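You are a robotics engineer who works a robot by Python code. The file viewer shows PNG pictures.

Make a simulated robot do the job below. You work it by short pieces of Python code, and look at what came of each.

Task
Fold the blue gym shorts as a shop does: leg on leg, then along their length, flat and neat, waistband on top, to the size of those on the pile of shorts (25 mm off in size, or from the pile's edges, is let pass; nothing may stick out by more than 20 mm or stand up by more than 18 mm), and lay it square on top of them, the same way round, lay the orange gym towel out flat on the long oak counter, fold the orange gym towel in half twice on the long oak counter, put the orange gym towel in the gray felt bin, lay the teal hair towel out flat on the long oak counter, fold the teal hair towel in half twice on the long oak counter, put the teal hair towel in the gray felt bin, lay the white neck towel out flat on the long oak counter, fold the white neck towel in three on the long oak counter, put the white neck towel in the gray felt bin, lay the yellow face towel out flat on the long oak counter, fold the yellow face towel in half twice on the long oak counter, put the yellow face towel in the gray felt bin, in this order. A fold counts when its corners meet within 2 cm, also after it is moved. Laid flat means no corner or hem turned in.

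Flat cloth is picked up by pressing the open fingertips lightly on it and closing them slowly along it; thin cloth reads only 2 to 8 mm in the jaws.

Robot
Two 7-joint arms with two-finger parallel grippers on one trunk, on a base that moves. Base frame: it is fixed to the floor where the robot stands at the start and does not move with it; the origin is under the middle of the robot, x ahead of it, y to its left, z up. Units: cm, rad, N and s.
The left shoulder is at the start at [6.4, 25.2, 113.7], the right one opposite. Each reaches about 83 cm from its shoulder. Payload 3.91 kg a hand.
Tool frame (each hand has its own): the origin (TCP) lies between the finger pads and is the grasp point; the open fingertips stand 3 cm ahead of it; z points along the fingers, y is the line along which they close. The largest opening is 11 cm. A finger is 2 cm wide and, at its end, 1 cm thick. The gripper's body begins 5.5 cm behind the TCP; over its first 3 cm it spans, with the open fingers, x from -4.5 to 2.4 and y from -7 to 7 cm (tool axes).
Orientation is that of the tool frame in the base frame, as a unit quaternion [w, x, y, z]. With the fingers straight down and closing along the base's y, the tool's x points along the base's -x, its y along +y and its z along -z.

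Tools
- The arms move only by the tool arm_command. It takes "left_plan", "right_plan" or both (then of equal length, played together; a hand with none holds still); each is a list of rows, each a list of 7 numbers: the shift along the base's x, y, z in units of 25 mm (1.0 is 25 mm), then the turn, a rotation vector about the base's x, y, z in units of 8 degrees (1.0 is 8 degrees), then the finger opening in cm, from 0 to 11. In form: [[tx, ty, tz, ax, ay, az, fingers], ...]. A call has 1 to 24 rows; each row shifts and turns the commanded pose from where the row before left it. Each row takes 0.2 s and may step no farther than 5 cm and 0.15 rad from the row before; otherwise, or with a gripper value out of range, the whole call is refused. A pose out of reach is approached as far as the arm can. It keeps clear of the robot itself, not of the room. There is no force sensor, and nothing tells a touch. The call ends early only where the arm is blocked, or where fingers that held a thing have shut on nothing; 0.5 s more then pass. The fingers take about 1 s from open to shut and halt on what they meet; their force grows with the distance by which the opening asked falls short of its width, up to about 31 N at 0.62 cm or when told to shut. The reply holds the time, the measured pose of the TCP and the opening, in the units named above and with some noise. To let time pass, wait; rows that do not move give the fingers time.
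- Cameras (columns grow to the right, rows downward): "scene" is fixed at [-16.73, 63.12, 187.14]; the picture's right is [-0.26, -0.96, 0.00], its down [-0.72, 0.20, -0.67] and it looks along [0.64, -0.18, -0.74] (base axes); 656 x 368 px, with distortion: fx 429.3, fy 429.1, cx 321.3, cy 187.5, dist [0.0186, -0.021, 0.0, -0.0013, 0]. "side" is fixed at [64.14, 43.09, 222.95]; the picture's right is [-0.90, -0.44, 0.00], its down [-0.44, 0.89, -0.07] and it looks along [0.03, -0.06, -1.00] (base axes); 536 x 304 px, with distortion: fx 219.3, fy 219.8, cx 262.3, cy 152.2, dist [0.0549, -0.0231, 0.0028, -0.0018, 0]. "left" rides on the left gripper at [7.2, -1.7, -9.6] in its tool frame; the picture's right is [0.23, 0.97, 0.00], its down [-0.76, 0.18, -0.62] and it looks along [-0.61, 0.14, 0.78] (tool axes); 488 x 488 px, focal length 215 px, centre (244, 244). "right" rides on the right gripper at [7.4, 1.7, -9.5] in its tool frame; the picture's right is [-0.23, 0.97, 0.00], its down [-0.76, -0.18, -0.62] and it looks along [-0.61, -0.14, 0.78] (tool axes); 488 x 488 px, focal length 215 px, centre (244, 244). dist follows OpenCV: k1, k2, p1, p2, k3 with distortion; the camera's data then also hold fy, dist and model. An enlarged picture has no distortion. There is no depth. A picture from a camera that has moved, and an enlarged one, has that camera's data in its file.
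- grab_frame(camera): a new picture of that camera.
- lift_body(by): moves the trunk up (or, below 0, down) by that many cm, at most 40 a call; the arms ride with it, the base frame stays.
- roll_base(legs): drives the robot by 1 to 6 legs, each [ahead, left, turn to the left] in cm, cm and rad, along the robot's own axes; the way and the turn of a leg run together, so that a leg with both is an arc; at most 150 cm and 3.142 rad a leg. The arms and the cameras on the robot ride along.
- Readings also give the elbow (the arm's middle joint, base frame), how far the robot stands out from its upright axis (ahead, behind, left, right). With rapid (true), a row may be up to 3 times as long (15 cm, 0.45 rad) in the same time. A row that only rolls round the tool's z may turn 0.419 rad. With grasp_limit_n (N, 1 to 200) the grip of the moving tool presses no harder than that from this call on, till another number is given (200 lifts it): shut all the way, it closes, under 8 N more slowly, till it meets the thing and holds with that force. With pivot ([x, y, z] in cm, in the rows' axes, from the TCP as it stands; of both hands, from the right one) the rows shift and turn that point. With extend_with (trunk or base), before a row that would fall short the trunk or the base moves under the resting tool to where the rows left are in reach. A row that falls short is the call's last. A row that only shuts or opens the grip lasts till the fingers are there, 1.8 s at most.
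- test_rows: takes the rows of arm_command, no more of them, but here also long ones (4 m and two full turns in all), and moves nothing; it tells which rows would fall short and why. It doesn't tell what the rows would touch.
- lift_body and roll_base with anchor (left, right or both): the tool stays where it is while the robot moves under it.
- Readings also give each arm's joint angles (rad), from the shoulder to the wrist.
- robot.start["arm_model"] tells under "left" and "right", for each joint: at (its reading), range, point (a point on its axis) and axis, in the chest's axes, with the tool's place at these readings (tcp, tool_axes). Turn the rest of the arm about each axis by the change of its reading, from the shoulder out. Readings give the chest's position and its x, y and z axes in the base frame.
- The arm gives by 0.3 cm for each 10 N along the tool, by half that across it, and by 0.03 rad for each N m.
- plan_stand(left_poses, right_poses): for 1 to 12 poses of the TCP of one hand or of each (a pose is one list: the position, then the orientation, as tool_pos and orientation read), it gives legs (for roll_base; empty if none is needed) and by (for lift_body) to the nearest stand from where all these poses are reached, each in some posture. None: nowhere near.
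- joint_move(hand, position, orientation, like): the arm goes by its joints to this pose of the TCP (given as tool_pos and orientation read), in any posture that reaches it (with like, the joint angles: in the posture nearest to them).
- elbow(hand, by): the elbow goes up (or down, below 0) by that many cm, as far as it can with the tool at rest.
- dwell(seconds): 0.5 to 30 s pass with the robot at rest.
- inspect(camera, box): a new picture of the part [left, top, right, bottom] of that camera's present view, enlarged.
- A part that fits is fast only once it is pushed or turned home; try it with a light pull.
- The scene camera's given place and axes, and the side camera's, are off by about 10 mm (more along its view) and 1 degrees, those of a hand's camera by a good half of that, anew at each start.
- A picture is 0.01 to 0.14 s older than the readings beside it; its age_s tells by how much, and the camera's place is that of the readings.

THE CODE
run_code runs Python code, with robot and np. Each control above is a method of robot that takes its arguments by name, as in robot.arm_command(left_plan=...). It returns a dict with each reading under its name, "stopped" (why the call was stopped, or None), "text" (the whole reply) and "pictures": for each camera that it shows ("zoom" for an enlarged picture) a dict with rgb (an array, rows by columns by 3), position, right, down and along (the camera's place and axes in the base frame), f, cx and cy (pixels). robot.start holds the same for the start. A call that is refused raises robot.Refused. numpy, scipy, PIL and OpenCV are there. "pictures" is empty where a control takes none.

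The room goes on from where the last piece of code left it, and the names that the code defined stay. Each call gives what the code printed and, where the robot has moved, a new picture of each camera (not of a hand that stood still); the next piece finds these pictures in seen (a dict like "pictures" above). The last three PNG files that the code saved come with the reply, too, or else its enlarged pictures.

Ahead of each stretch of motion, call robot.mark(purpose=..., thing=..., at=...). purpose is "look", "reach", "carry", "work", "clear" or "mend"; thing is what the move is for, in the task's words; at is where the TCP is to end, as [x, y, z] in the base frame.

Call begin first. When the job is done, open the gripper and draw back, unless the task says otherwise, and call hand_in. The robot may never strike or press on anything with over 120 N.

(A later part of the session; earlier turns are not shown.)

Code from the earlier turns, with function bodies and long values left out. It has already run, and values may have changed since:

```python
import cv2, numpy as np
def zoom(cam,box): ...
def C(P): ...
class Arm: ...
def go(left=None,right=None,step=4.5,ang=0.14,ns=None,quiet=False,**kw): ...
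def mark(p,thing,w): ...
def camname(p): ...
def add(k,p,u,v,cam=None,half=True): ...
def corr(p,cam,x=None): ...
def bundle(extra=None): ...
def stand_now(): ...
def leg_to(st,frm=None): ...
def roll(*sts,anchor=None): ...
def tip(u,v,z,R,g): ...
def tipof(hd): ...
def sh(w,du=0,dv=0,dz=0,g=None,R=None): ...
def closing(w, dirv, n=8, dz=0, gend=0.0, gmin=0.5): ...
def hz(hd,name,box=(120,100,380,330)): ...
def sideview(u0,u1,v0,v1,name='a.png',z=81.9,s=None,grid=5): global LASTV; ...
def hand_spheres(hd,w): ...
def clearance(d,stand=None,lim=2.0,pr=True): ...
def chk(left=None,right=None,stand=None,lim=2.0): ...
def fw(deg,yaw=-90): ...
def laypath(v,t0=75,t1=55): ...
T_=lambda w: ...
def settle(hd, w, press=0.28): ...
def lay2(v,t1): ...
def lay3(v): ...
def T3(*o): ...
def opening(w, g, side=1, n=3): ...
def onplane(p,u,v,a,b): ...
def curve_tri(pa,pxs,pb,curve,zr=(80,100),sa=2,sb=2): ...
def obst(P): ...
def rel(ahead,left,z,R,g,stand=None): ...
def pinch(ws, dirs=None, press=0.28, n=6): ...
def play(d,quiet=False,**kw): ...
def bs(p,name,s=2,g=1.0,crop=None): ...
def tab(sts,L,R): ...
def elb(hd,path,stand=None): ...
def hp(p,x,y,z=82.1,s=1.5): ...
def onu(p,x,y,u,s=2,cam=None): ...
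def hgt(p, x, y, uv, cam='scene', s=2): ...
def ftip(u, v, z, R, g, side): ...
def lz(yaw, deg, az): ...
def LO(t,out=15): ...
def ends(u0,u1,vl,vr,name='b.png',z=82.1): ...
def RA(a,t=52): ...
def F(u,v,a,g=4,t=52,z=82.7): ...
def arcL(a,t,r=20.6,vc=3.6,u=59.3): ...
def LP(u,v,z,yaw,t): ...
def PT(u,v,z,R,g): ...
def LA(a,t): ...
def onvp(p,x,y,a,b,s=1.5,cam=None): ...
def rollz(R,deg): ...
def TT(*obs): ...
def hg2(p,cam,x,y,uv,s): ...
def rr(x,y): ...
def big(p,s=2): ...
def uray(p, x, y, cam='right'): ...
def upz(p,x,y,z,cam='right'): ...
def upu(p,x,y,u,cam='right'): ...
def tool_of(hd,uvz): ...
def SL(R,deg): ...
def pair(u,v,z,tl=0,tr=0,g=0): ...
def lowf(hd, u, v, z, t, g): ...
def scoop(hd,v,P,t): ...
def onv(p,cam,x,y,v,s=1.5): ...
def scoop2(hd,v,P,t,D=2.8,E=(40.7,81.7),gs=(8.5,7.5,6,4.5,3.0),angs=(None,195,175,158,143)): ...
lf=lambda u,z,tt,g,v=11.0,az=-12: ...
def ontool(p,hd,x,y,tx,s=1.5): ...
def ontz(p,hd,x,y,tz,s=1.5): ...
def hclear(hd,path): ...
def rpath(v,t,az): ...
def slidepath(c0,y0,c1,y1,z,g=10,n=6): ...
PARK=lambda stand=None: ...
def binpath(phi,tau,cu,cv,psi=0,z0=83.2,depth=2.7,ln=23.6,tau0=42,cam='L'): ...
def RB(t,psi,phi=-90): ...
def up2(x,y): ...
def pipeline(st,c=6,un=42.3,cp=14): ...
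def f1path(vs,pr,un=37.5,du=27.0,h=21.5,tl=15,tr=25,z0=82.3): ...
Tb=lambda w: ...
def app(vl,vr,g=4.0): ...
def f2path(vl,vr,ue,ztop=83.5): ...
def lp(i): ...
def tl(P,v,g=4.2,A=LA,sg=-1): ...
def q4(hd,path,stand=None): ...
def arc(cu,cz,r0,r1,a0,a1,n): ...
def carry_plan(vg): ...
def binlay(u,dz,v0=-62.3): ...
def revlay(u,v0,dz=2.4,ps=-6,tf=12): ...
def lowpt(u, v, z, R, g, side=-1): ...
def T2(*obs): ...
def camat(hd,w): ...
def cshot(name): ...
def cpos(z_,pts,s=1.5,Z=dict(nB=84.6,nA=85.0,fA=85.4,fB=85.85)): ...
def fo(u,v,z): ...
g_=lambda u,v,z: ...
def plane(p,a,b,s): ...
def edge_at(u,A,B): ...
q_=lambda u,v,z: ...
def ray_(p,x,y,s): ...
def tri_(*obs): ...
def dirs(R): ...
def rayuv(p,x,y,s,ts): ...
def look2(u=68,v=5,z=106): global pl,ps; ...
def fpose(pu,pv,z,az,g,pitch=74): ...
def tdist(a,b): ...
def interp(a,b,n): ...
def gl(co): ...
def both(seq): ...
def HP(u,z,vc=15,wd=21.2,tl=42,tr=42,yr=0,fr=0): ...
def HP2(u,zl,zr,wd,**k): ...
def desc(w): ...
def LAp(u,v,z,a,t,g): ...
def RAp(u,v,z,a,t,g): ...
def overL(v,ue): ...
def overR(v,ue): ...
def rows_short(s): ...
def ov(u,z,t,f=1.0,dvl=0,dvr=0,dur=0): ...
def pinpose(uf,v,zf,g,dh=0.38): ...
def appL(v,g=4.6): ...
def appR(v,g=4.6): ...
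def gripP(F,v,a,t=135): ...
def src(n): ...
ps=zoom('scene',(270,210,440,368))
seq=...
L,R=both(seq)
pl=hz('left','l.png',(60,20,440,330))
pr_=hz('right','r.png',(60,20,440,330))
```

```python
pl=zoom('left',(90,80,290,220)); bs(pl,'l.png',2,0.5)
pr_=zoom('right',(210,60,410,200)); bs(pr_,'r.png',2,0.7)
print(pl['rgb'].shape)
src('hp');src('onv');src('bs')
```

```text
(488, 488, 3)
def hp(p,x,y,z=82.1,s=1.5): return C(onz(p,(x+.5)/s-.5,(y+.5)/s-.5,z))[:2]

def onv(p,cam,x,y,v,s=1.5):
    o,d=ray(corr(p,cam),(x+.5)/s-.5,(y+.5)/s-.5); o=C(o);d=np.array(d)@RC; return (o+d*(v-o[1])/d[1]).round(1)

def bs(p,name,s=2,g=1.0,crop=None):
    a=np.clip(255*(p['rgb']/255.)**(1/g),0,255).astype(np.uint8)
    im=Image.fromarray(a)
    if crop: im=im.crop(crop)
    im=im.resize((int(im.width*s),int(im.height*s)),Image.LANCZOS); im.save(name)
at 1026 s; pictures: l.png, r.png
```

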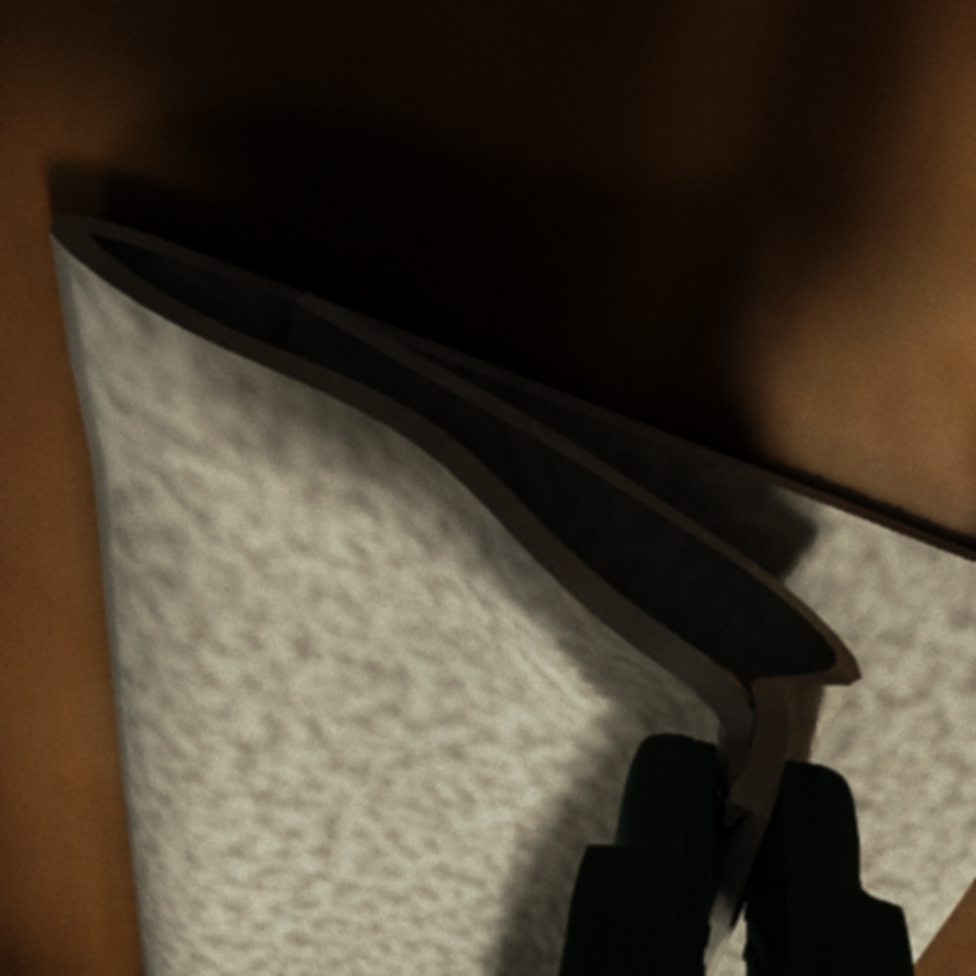

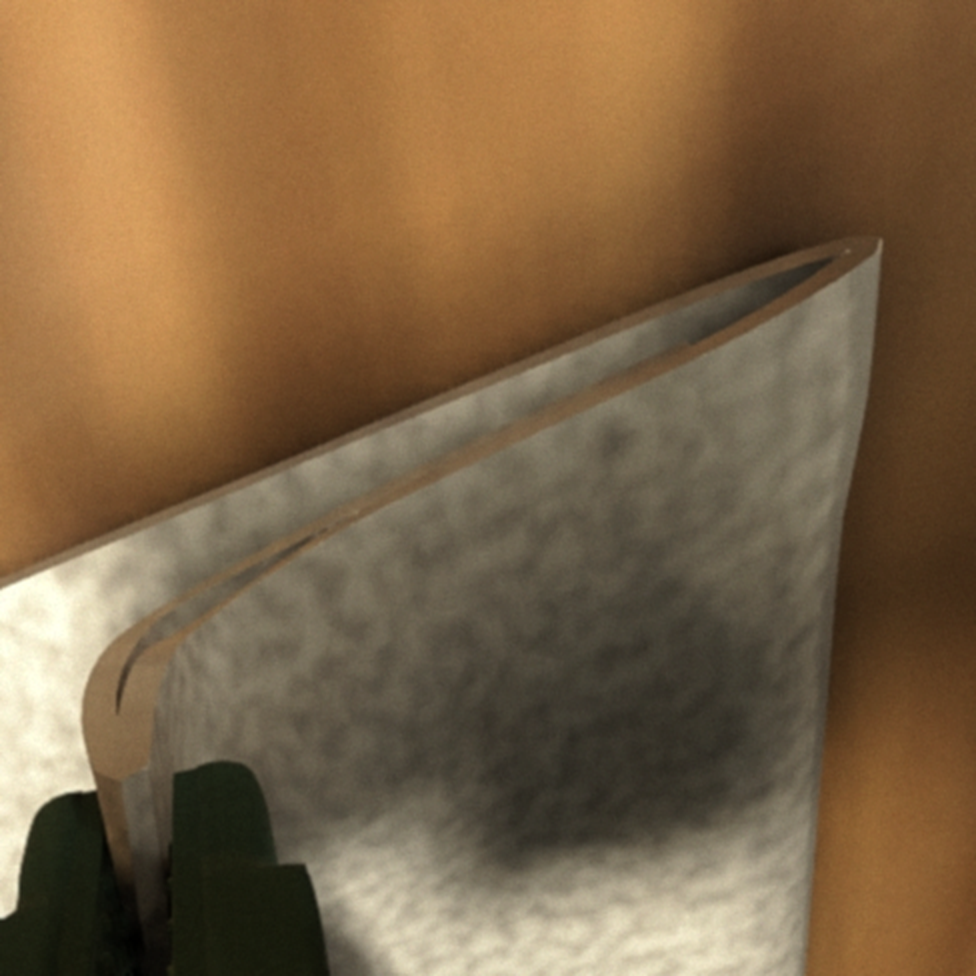

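```python
bs(pl,'l.png',2,2.0)
cl=corr(pl,'left');cr=corr(pr_,'right')
pl2=zoom('left',(60,40,340,320)); 
for nm,x,y in [('fold',52,230),('foldlow',75,218),('hem',300,298),('kink',858,678),('inner',750,685),('apex',735,815),('bot',975,552)]:
    print(nm,hp(cl,x,y,82.2,2).round(1),[onv(pl,'left',x,y,v,2) for v in (31.6,32.2,32.6)])
for nm,x,y in [('fold',882,240),('hem',692,345),('bend',100,670),('apex',122,778),('bot',0,582)]:
    print(nm,hp(cr,x,y,82.2,2).round(1),[onv(pr_,'right',x,y,v,2) for v in (6.0,6.4,6.8)])
```

```text
fold [48.8 32. ] [array([48.3, 31.6, 81.2]), array([49. , 32.2, 82.7]), array([49.5, 32.6, 83.7])]
foldlow [49.1 32.3] [array([48.2, 31.6, 80.5]), array([49. , 32.2, 82.1]), array([49.5, 32.6, 83.1])]
hem [51.9 32.3] [array([51.3, 31.6, 80.3]), array([51.7, 32.2, 81.8]), array([52.1, 32.6, 82.9])]
kink [61.2 29.8] [array([60.3, 31.6, 85.5]), array([60. , 32.2, 86.6]), array([59.7, 32.6, 87.4])]
inner [59.5 29. ] [array([58.8, 31.6, 86.6]), array([58.6, 32.2, 87.6]), array([58.5, 32.6, 88.3])]
apex [60.2 26.2] [array([58.7, 31.6, 89.2]), array([58.5, 32.2, 90. ]), array([58.4, 32.6, 90.5])]
bot [62.  32.5] [array([62.7, 31.6, 79.9]), array([62.2, 32.2, 81.5]), array([61.9, 32.6, 82.6])]
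fold [49.3  6.2] [array([49.6,  6. , 82.7]), array([49. ,  6.4, 81.5]), array([48.4,  6.8, 80.3])]
hem [51.4  6.5] [array([52. ,  6. , 83.6]), array([51.5,  6.4, 82.5]), array([51.1,  6.8, 81.3])]
bend [60.   7.8] [array([59.2,  6. , 86.2]), array([59.4,  6.4, 85.3]), array([59.5,  6.8, 84.4])]
apex [60.4  9.6] [array([58.9,  6. , 88.6]), array([59.1,  6.4, 87.9]), array([59.2,  6.8, 87.2])]
bot [60.8  6. ] [array([60.8,  6. , 82.3]), array([61.1,  6.4, 81.1]), array([61.4,  6.8, 79.9])]
at 1026 s; pictures: l.png
```

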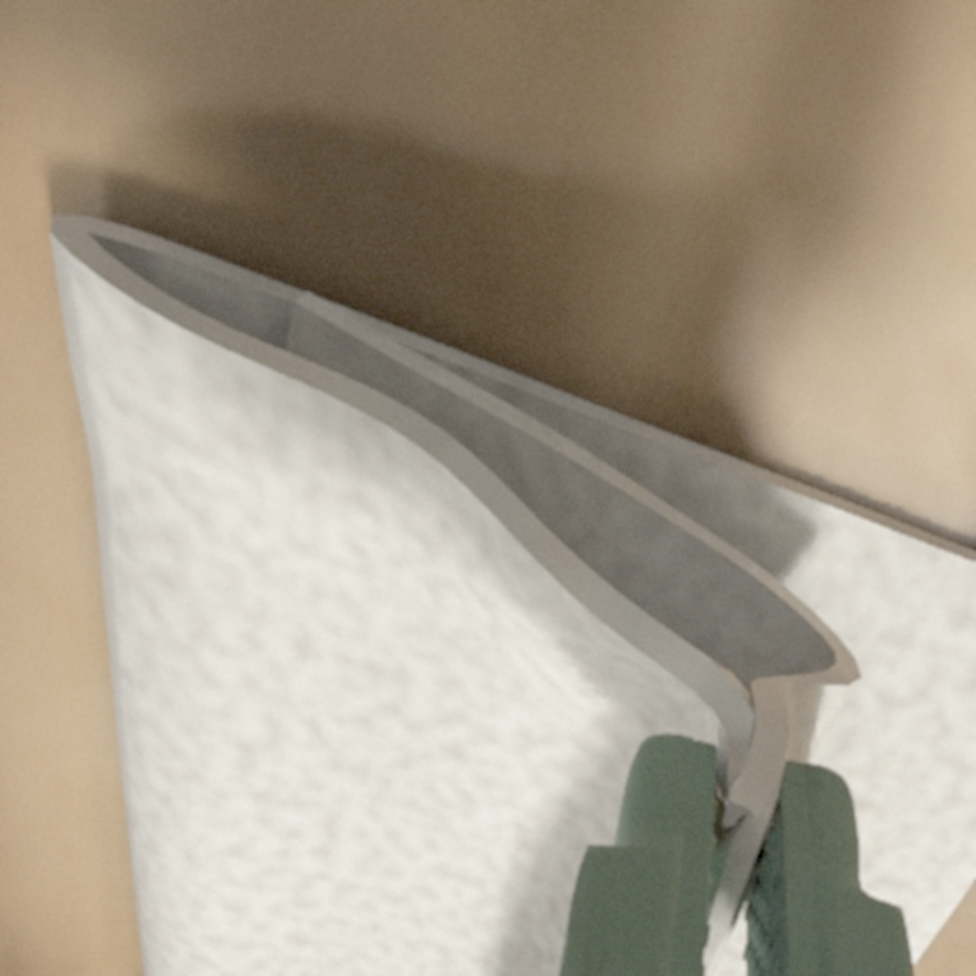

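```python
pr2=zoom('right',(320,65,402,147)); bs(pr2,'r.png',2,1.8)
ps=zoom('scene',(300,215,410,315)); bs(ps,'b.png',1.6,1.2)
```

```text
at 1026 s; pictures: r.png, b.png
```

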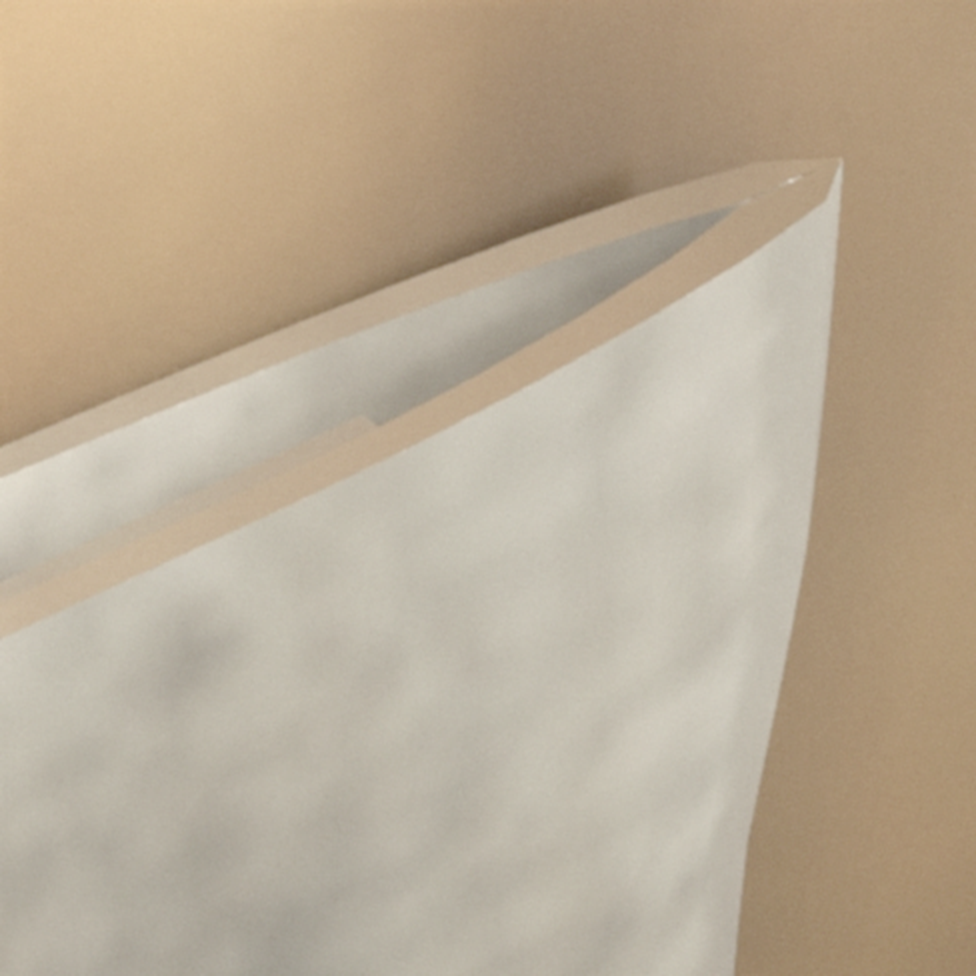

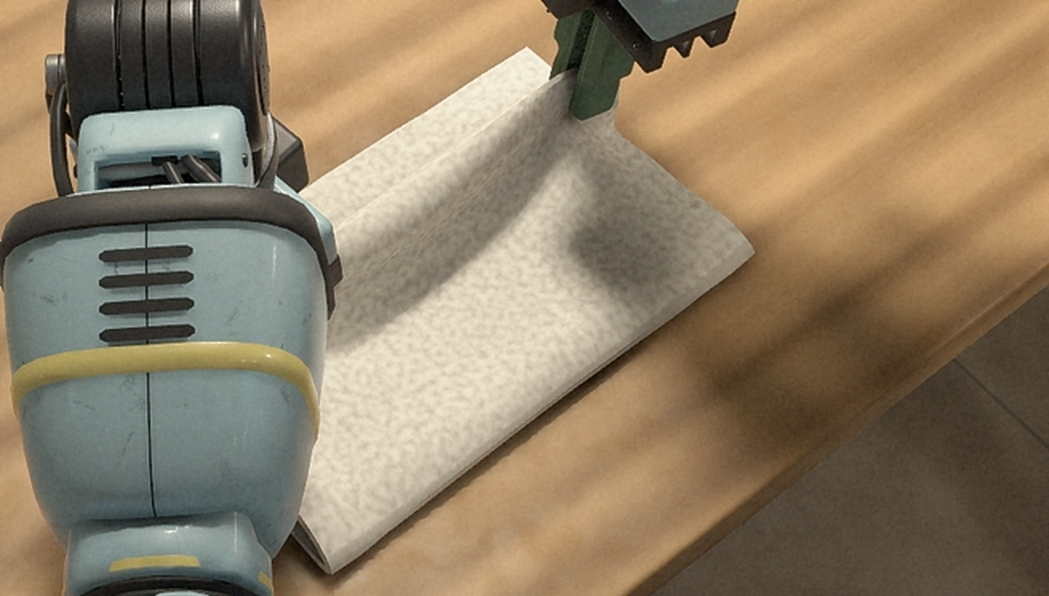

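```python
L2,R2=both([ov(61.6,85.0,-1,dur=.6)])
r=go(L2,R2,step=1.0,ang=0.12)
pl=zoom('left',(70,60,330,260)); bs(pl,'l.png',1.8,1.8)
pr_=zoom('right',(190,40,450,240)); bs(pr_,'r.png',1.8,1.5)
p=sideview(40,72,0,38,'a.png')
```

```text
t 1027.4 left uvz [61.54 30.05 88.16] g 0.72 err [-0.09 -0.02  0.18] elbow [ 34.  46. 107.]
t 1027.4 right uvz [62.23  8.6  88.18] g 0.65 err [ 0.   -0.04  0.2 ] elbow [ 34.  -7. 108.]
at 1027 s; pictures: scene, right, left, side, l.png, r.png, a.png
```

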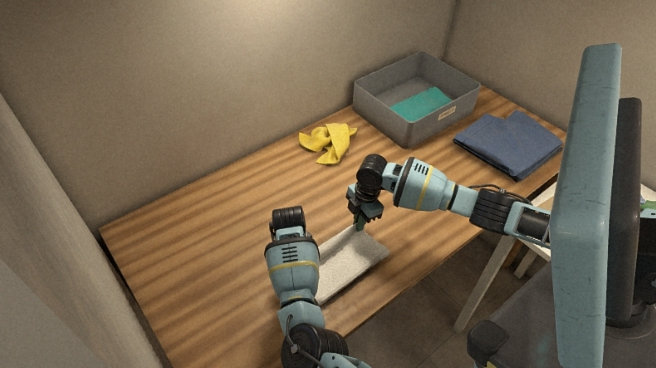

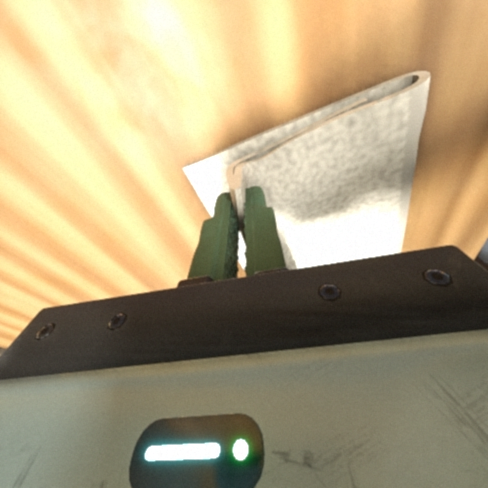

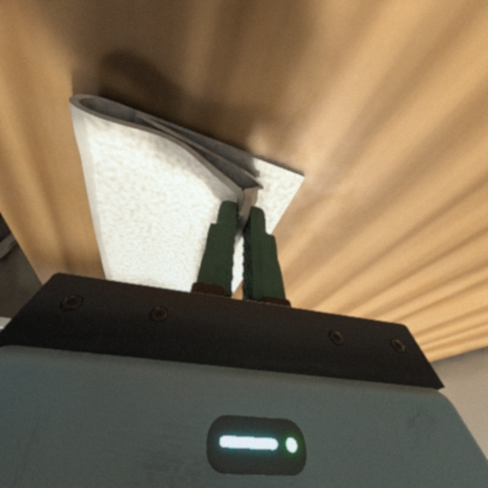

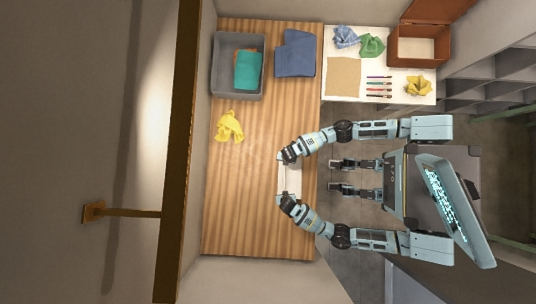

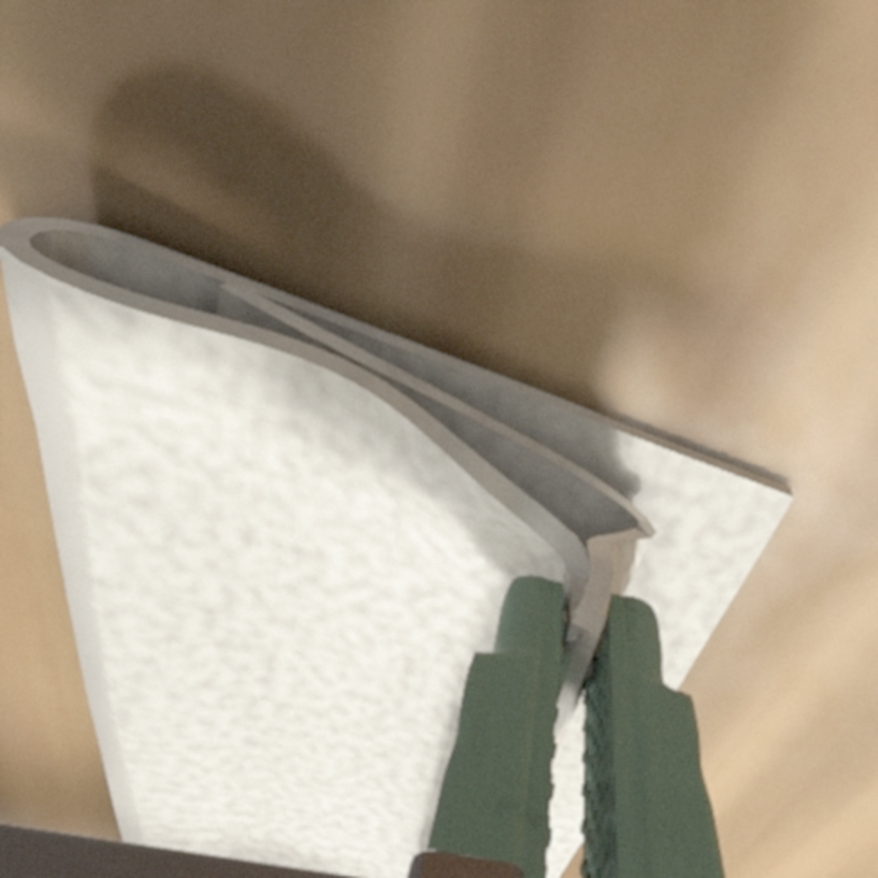

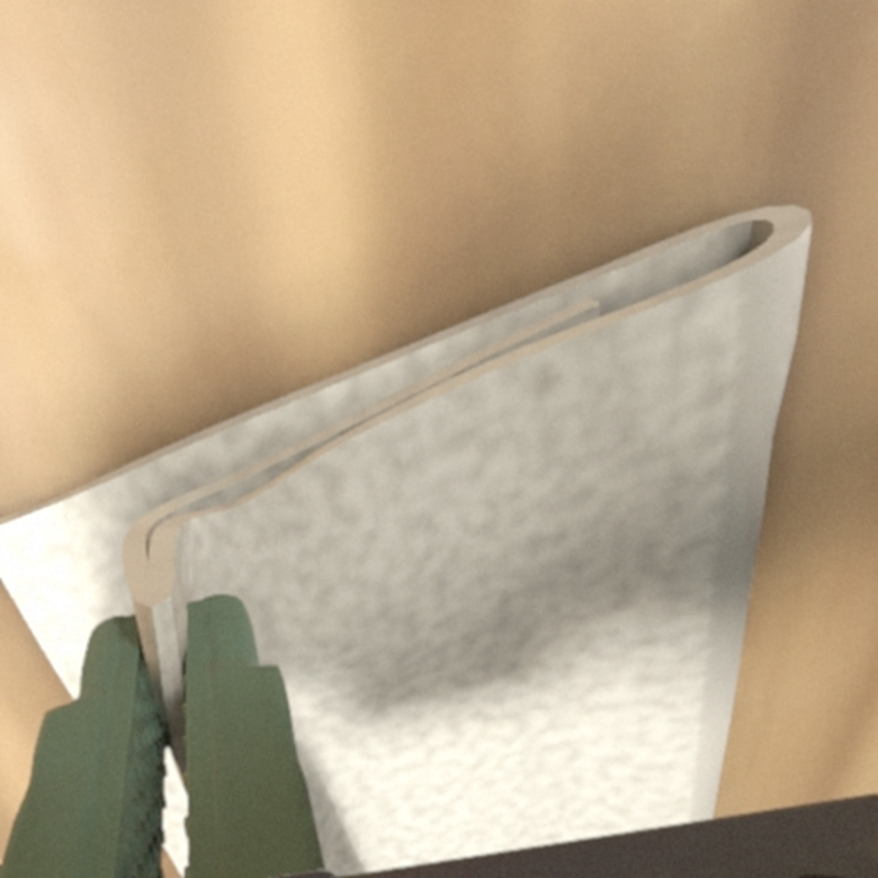

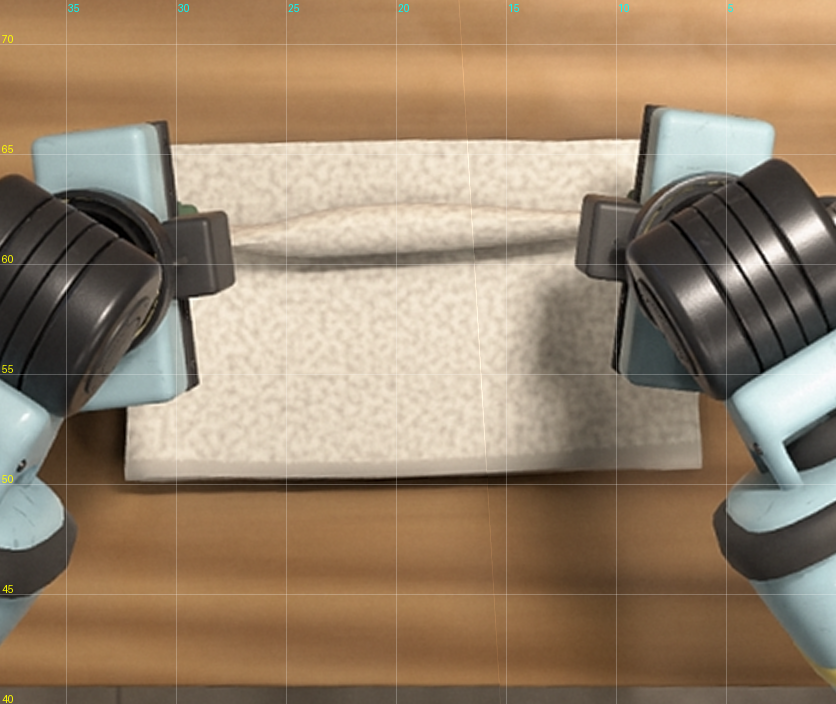

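```python
def edge(p,cam,pts,vs,s=1.8):
    for v in vs:
        Q=[onv(p,cam,x,y,v,s) for x,y in pts]
        Q=np.array(Q);d=np.linalg.norm(np.diff(Q,axis=0),axis=1)
        print(cam,v,[ (q[0],q[2]) for q in Q.tolist()],'len',d.sum().round(1))
R_in=[(150,595),(138,545),(160,513),(300,450),(470,358),(597,304)]
R_out=[(150,595),(165,545),(185,520),(230,503),(340,440),(500,362),(700,285),(770,252),(792,225),(770,214),(700,237),(400,353),(0,524)]
edge(pr_,'right',R_in,(6.0,6.3,6.6)); edge(pr_,'right',R_out,(6.0,6.3,6.6))
L_in=[(578,635),(600,570),(605,540),(648,528),(600,475),(400,378),(222,286)]
L_out=[(578,635),(577,560),(520,508),(380,392),(280,342),(100,296),(15,245),(50,224),(110,235),(400,335),(790,488)]
edge(pl,'left',L_in,(31.8,32.2,32.6)); edge(pl,'left',L_out,(31.8,32.2,32.6))
```

```text
right 6.0 [(61.6, 87.2), (61.8, 85.6), (61.4, 84.8), (59.0, 84.4), (56.1, 83.5), (54.1, 83.3)] len 10.0
right 6.3 [(61.8, 86.7), (62.0, 84.9), (61.5, 84.1), (59.0, 83.7), (55.9, 82.7), (53.8, 82.5)] len 10.7
right 6.6 [(61.9, 86.1), (62.1, 84.3), (61.6, 83.4), (59.0, 83.0), (55.6, 81.9), (53.4, 81.7)] len 11.3
right 6.0 [(61.6, 87.2), (61.4, 85.9), (61.0, 85.4), (60.3, 85.4), (58.4, 84.6), (55.8, 84.1), (53.0, 84.1), (52.0, 83.9), (51.4, 83.2), (51.2, 82.5), (52.1, 82.3), (56.9, 82.1), (64.7, 82.6)] len 26.4
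right 6.3 [(61.8, 86.7), (61.5, 85.3), (61.1, 84.7), (60.3, 84.7), (58.4, 83.9), (55.6, 83.3), (52.6, 83.3), (51.5, 83.1), (50.8, 82.4), (50.7, 81.6), (51.7, 81.4), (56.7, 81.2), (65.0, 81.7)] len 28.1
right 6.6 [(61.9, 86.1), (61.6, 84.7), (61.2, 84.0), (60.4, 84.0), (58.3, 83.2), (55.3, 82.5), (52.2, 82.6), (51.1, 82.3), (50.3, 81.6), (50.2, 80.8), (51.2, 80.5), (56.5, 80.3), (65.3, 80.9)] len 29.6
left 31.8 [(60.9, 88.4), (61.2, 86.5), (61.2, 85.5), (62.0, 84.6), (61.0, 83.2), (56.7, 82.3), (53.0, 81.2)] len 14.1
left 32.2 [(60.8, 89.0), (61.0, 87.2), (61.1, 86.2), (61.9, 85.4), (60.9, 84.0), (56.9, 83.2), (53.3, 82.2)] len 13.5
left 32.6 [(60.7, 89.5), (60.9, 87.8), (61.0, 86.9), (61.7, 86.1), (60.8, 84.9), (57.0, 84.1), (53.7, 83.1)] len 12.5
left 31.8 [(60.9, 88.4), (60.7, 86.5), (59.6, 85.5), (56.6, 83.2), (54.6, 82.7), (51.8, 83.4), (50.1, 82.8), (50.0, 81.4), (50.7, 80.9), (56.3, 80.3), (65.8, 80.3)] len 31.3
left 32.2 [(60.8, 89.0), (60.6, 87.1), (59.6, 86.2), (56.7, 84.0), (54.8, 83.5), (52.3, 84.3), (50.7, 83.6), (50.5, 82.4), (51.3, 81.9), (56.4, 81.3), (65.4, 81.3)] len 29.5
left 32.6 [(60.7, 89.5), (60.5, 87.8), (59.6, 86.9), (56.9, 84.8), (55.1, 84.4), (52.7, 85.1), (51.2, 84.5), (51.1, 83.3), (51.8, 82.8), (56.6, 82.3), (65.0, 82.3)] len 27.7
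at 1027 s; pictures: none, as the robot has not moved
```

```python
L2,R2=both([ov(60.0,84.9,-1,dur=.6),ov(59.9,83.5,-1,dur=.6)])
mark('work','white neck towel',L2[-1])
r=go(L2,R2,step=0.6,ang=0.12)
def shots():
    global pl,pr_,cl,cr
    pl=zoom('left',(70,60,330,260)); bs(pl,'l.png',1.8,1.8)
    pr_=zoom('right',(190,40,450,240)); bs(pr_,'r.png',1.8,1.5)
    cl=corr(pl,'left');cr=corr(pr_,'right')
    return sideview(44,72,0,38,'a.png')
p=shots()
```

```text
t 1029.1 left uvz [59.83 29.98 86.63] g 0.72 err [-0.1  -0.09  0.15] elbow [ 33.  47. 106.]
t 1029.1 right uvz [60.58  8.62 86.69] g 0.66 err [ 0.05 -0.02  0.21] elbow [ 34.  -8. 106.]
at 1029 s; pictures: scene, right, left, side, l.png, r.png, a.png
```

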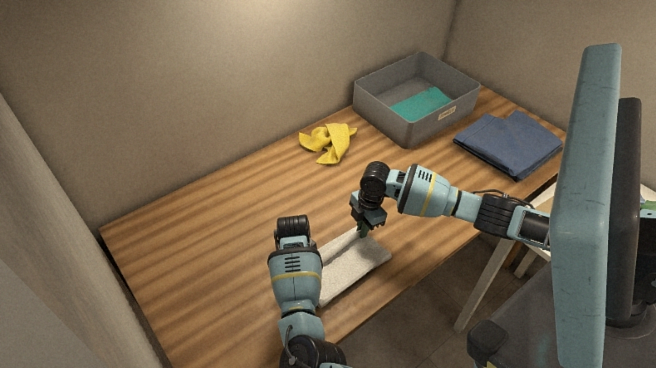

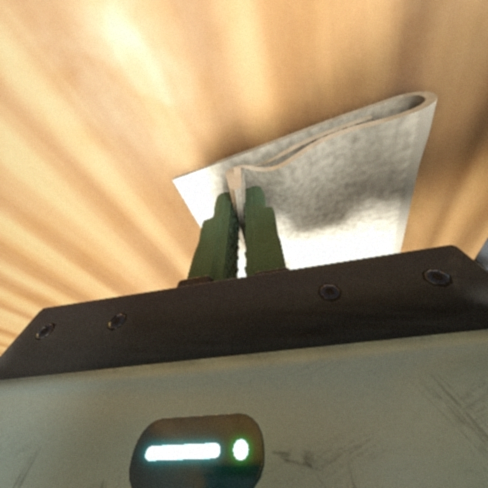

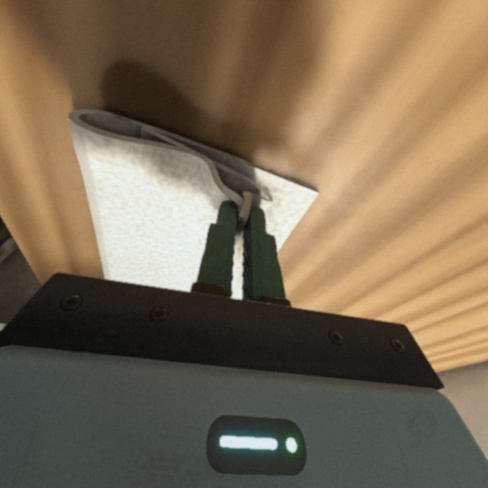

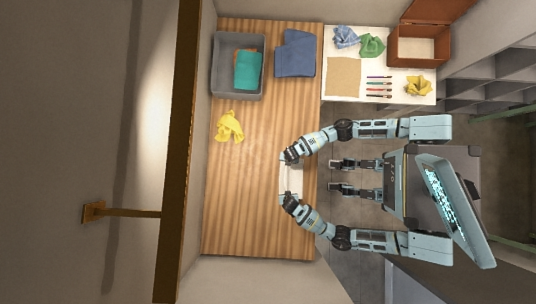

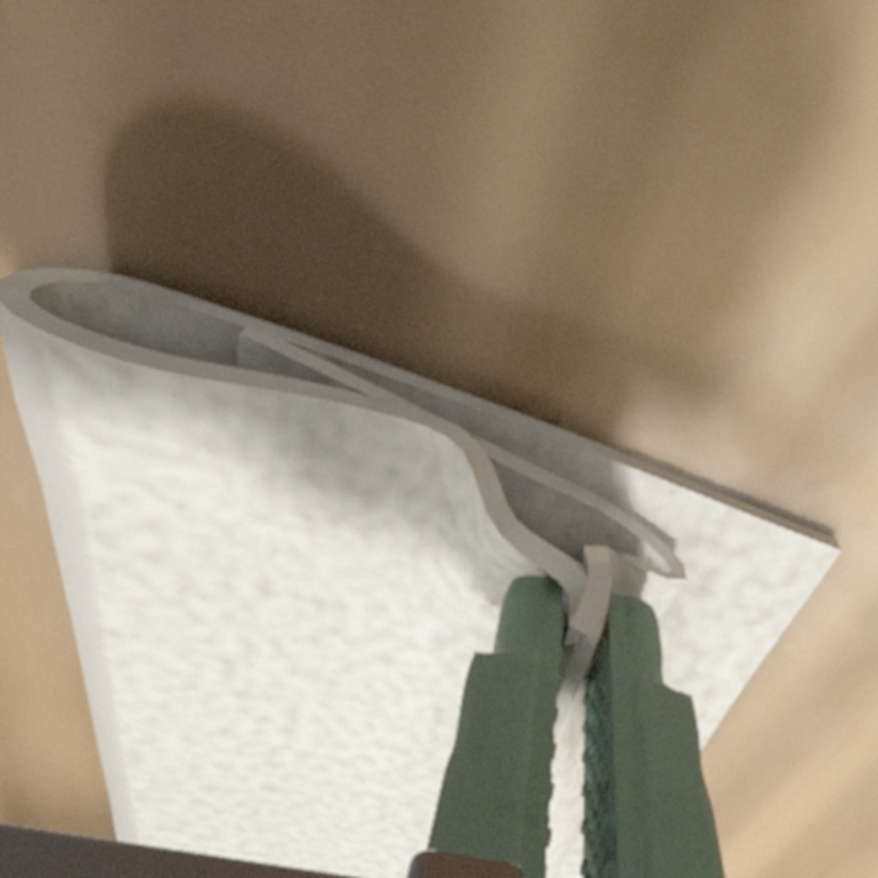

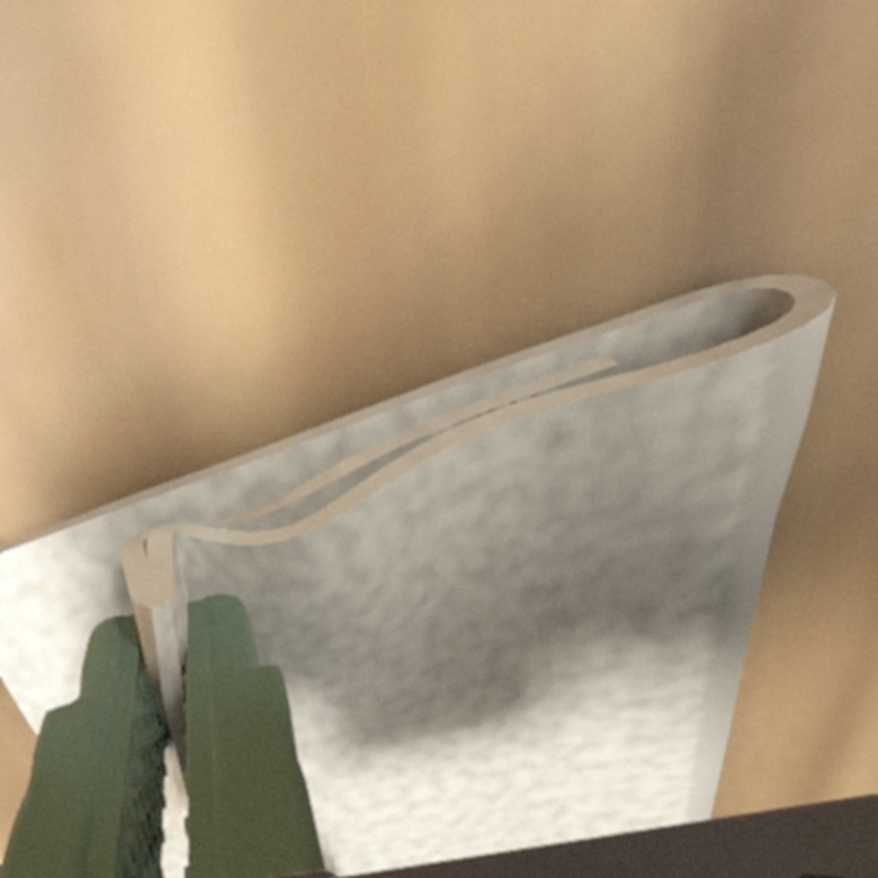

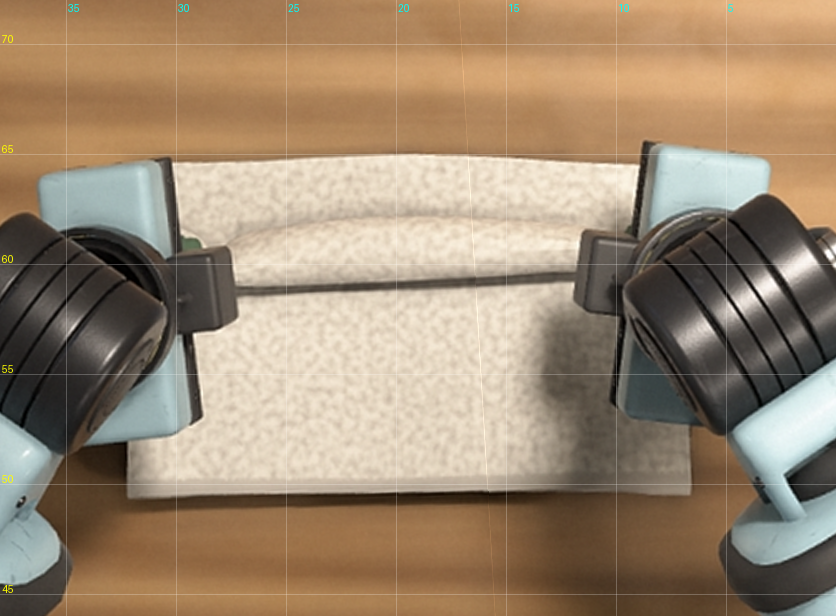

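```python
L2,R2=both([ov(59.9,86.5,0,dur=.4),ov(58.5,89.8,0,dur=.2),ov(55.5,92.3,0),ov(52,93.5,0),ov(50.2,93.6,0)])
print(chk(L2,R2))
mark('mend','white neck towel',L2[-1])
r=go(L2,R2,step=1.5,ang=0.12)
pl=zoom('left',(90,60,390,330)); bs(pl,'l.png',1.8,1.8)
pr_=zoom('right',(110,40,410,310)); bs(pr_,'r.png',1.8,1.5)
ps=zoom('scene',(280,190,420,330)); bs(ps,'b.png',1.6,1.2)
```

```text
True
t 1032.5 left uvz [50.09 30.11 96.68] g 0.72 err [-0.08  0.04  0.1 ] elbow [ 31.  56. 107.]
t 1032.5 right uvz [50.16  8.66 96.69] g 0.65 err [-0.01  0.03  0.11] elbow [ 32. -17. 107.]
at 1034 s; pictures: scene, right, left, side, l.png, r.png, b.png
```

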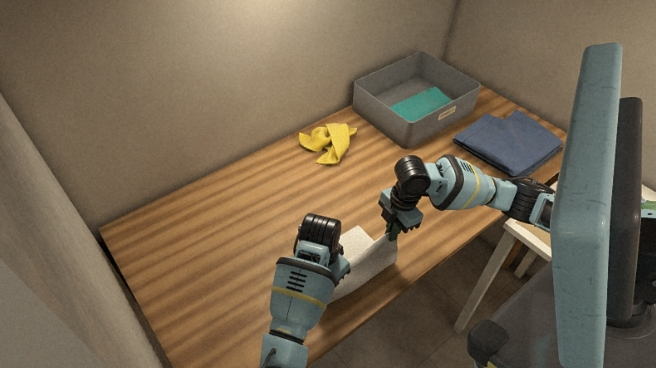

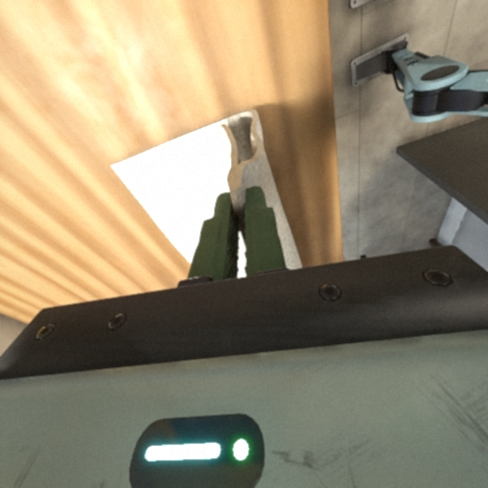

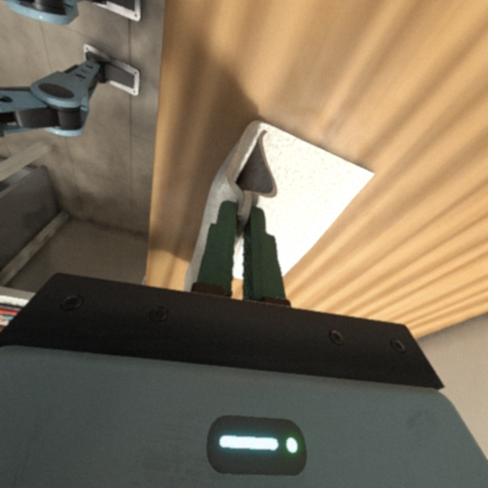

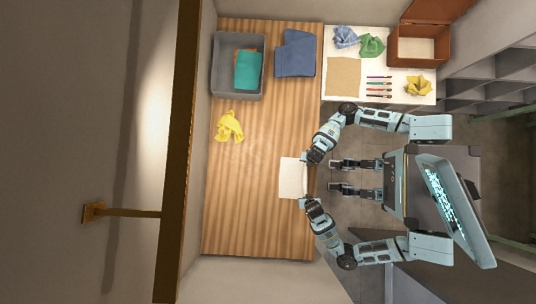

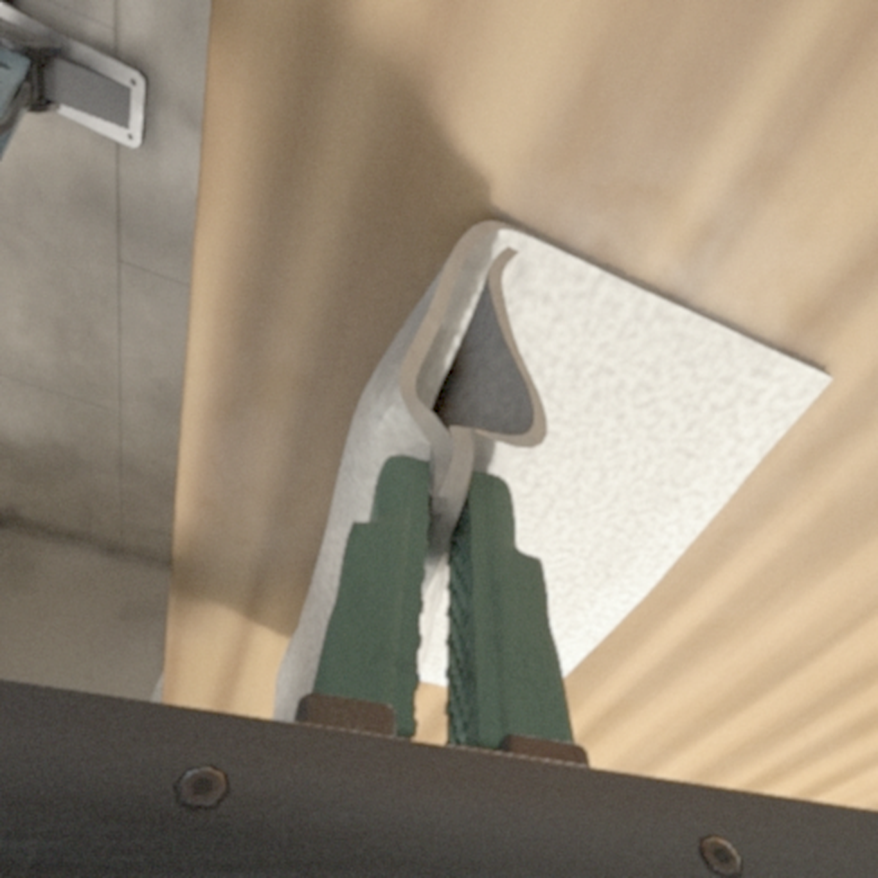

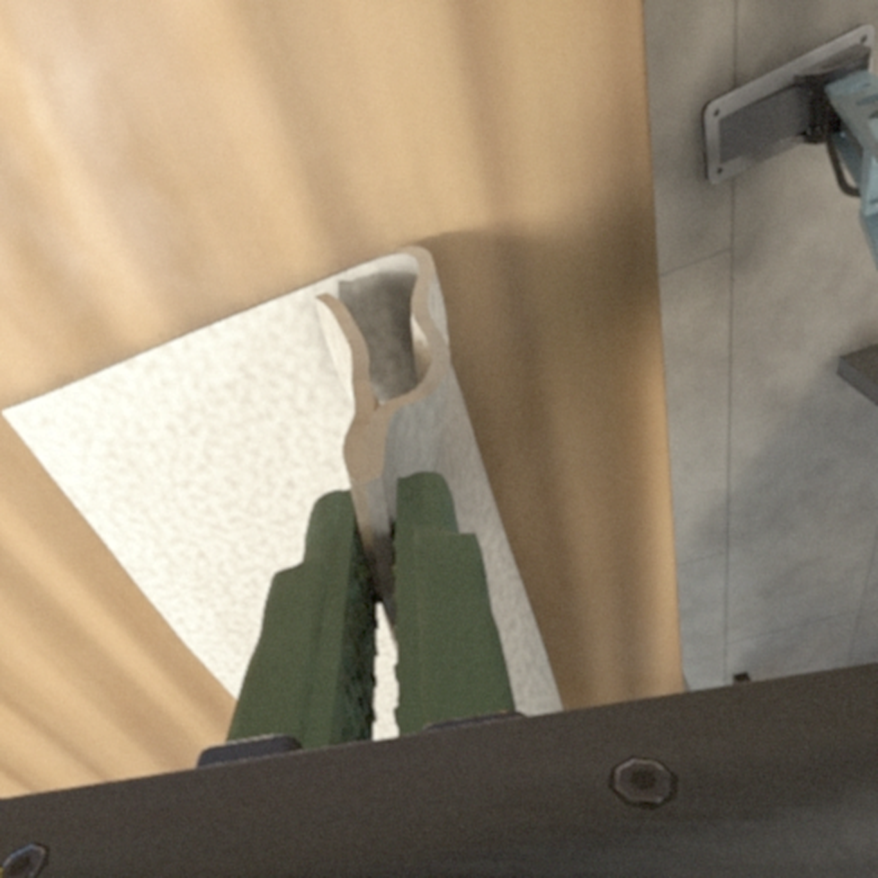

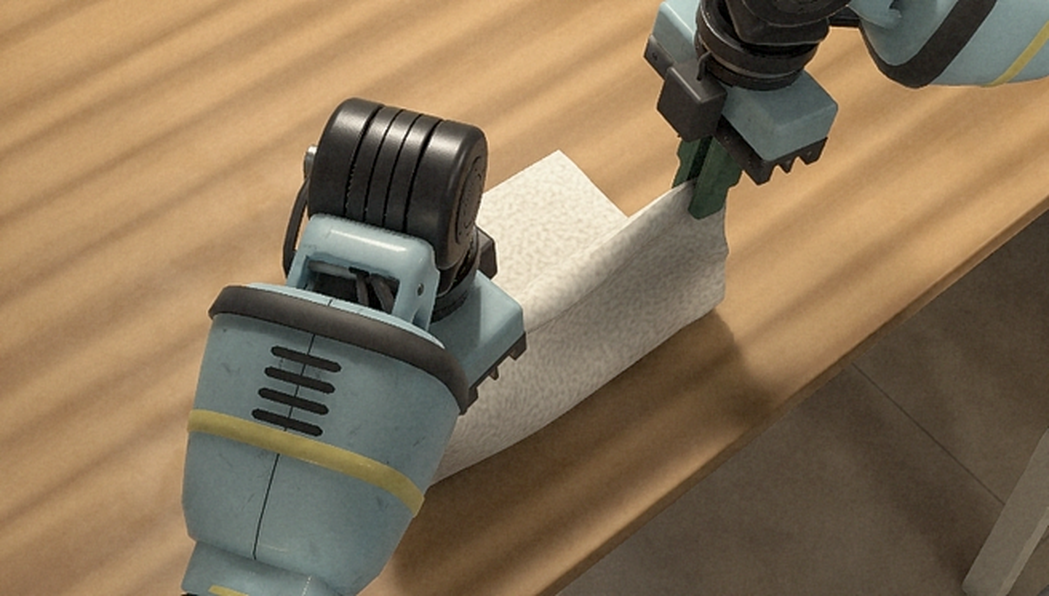

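```python
for nm,x,y in [('hem',512,250),('U',488,222),('far',830,378),('kink',540,440)]:
    print('L',nm,[onv(pl,'left',x,y,v,1.8).tolist() for v in (31.8,32.2,32.6)])
for nm,x,y in [('hem',322,297),('U',425,248),('far',3,412),('shadow',340,284)]:
    print('R',nm,[onv(pr_,'right',x,y,v,1.8).tolist() for v in (6.3,6.6,6.9)])
p=sideview(40,70,0,38,'a.png')
```

```text
L hem [[51.1, 31.8, 81.9], [50.9, 32.2, 83.3], [50.7, 32.6, 84.8]]
L U [[50.2, 31.8, 80.0], [50.1, 32.2, 81.5], [49.9, 32.6, 83.0]]
L far [[65.1, 31.8, 81.2], [64.1, 32.2, 82.7], [63.0, 32.6, 84.1]]
L kink [[51.5, 31.8, 93.6], [51.3, 32.2, 94.3], [51.0, 32.6, 95.0]]
R hem [[51.0, 6.3, 84.3], [51.3, 6.6, 83.1], [51.5, 6.9, 81.9]]
R U [[47.8, 6.3, 83.8], [47.8, 6.6, 82.6], [47.8, 6.9, 81.3]]
R far [[64.3, 6.3, 81.6], [65.3, 6.6, 80.2], [66.3, 6.9, 78.8]]
R shadow [[50.5, 6.3, 83.8], [50.6, 6.6, 82.5], [50.8, 6.9, 81.3]]
at 1035 s; pictures: a.png
```

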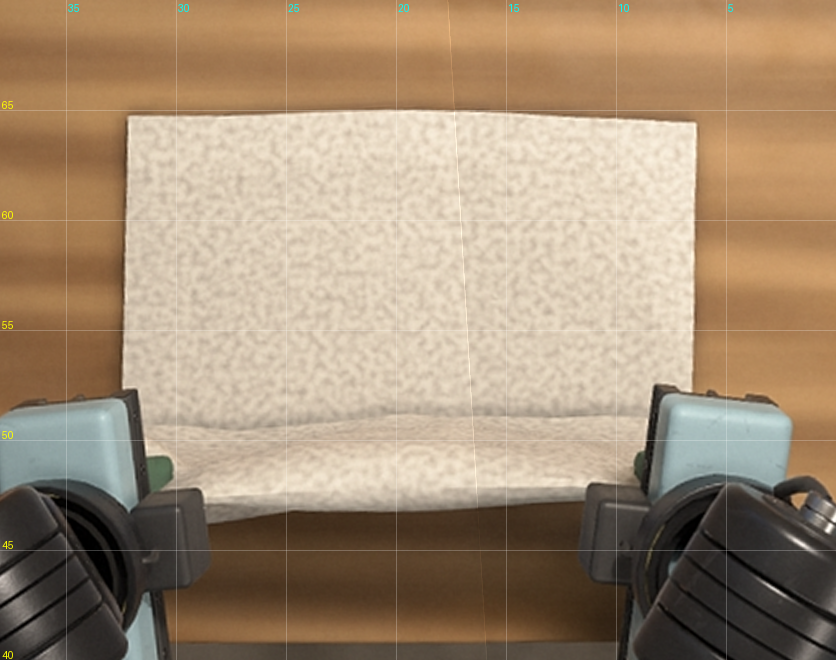

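```python
L2,R2=both([ov(48.9,93.5,0),ov(50.7,92.3,0,dur=.1),ov(52.8,91.2,0,dur=.2),ov(55.2,89.5,0,dur=.3),ov(57.2,87.4,0,dur=.5),ov(58.6,85.3,-1,dur=.6)])
print(chk(L2,R2))
mark('work','white neck towel',L2[-1])
r=go(L2,R2,step=1.0,ang=0.12)
p=shots()
```

```text
True
t 1039.7 left uvz [58.54 30.02 88.42] g 0.72 err [-0.09 -0.05  0.14] elbow [ 33.  50. 108.]
t 1039.7 right uvz [59.24  8.66 88.43] g 0.65 err [0.01 0.03 0.15] elbow [ 34. -12. 108.]
at 1040 s; pictures: scene, right, left, side, l.png, r.png, a.png
```

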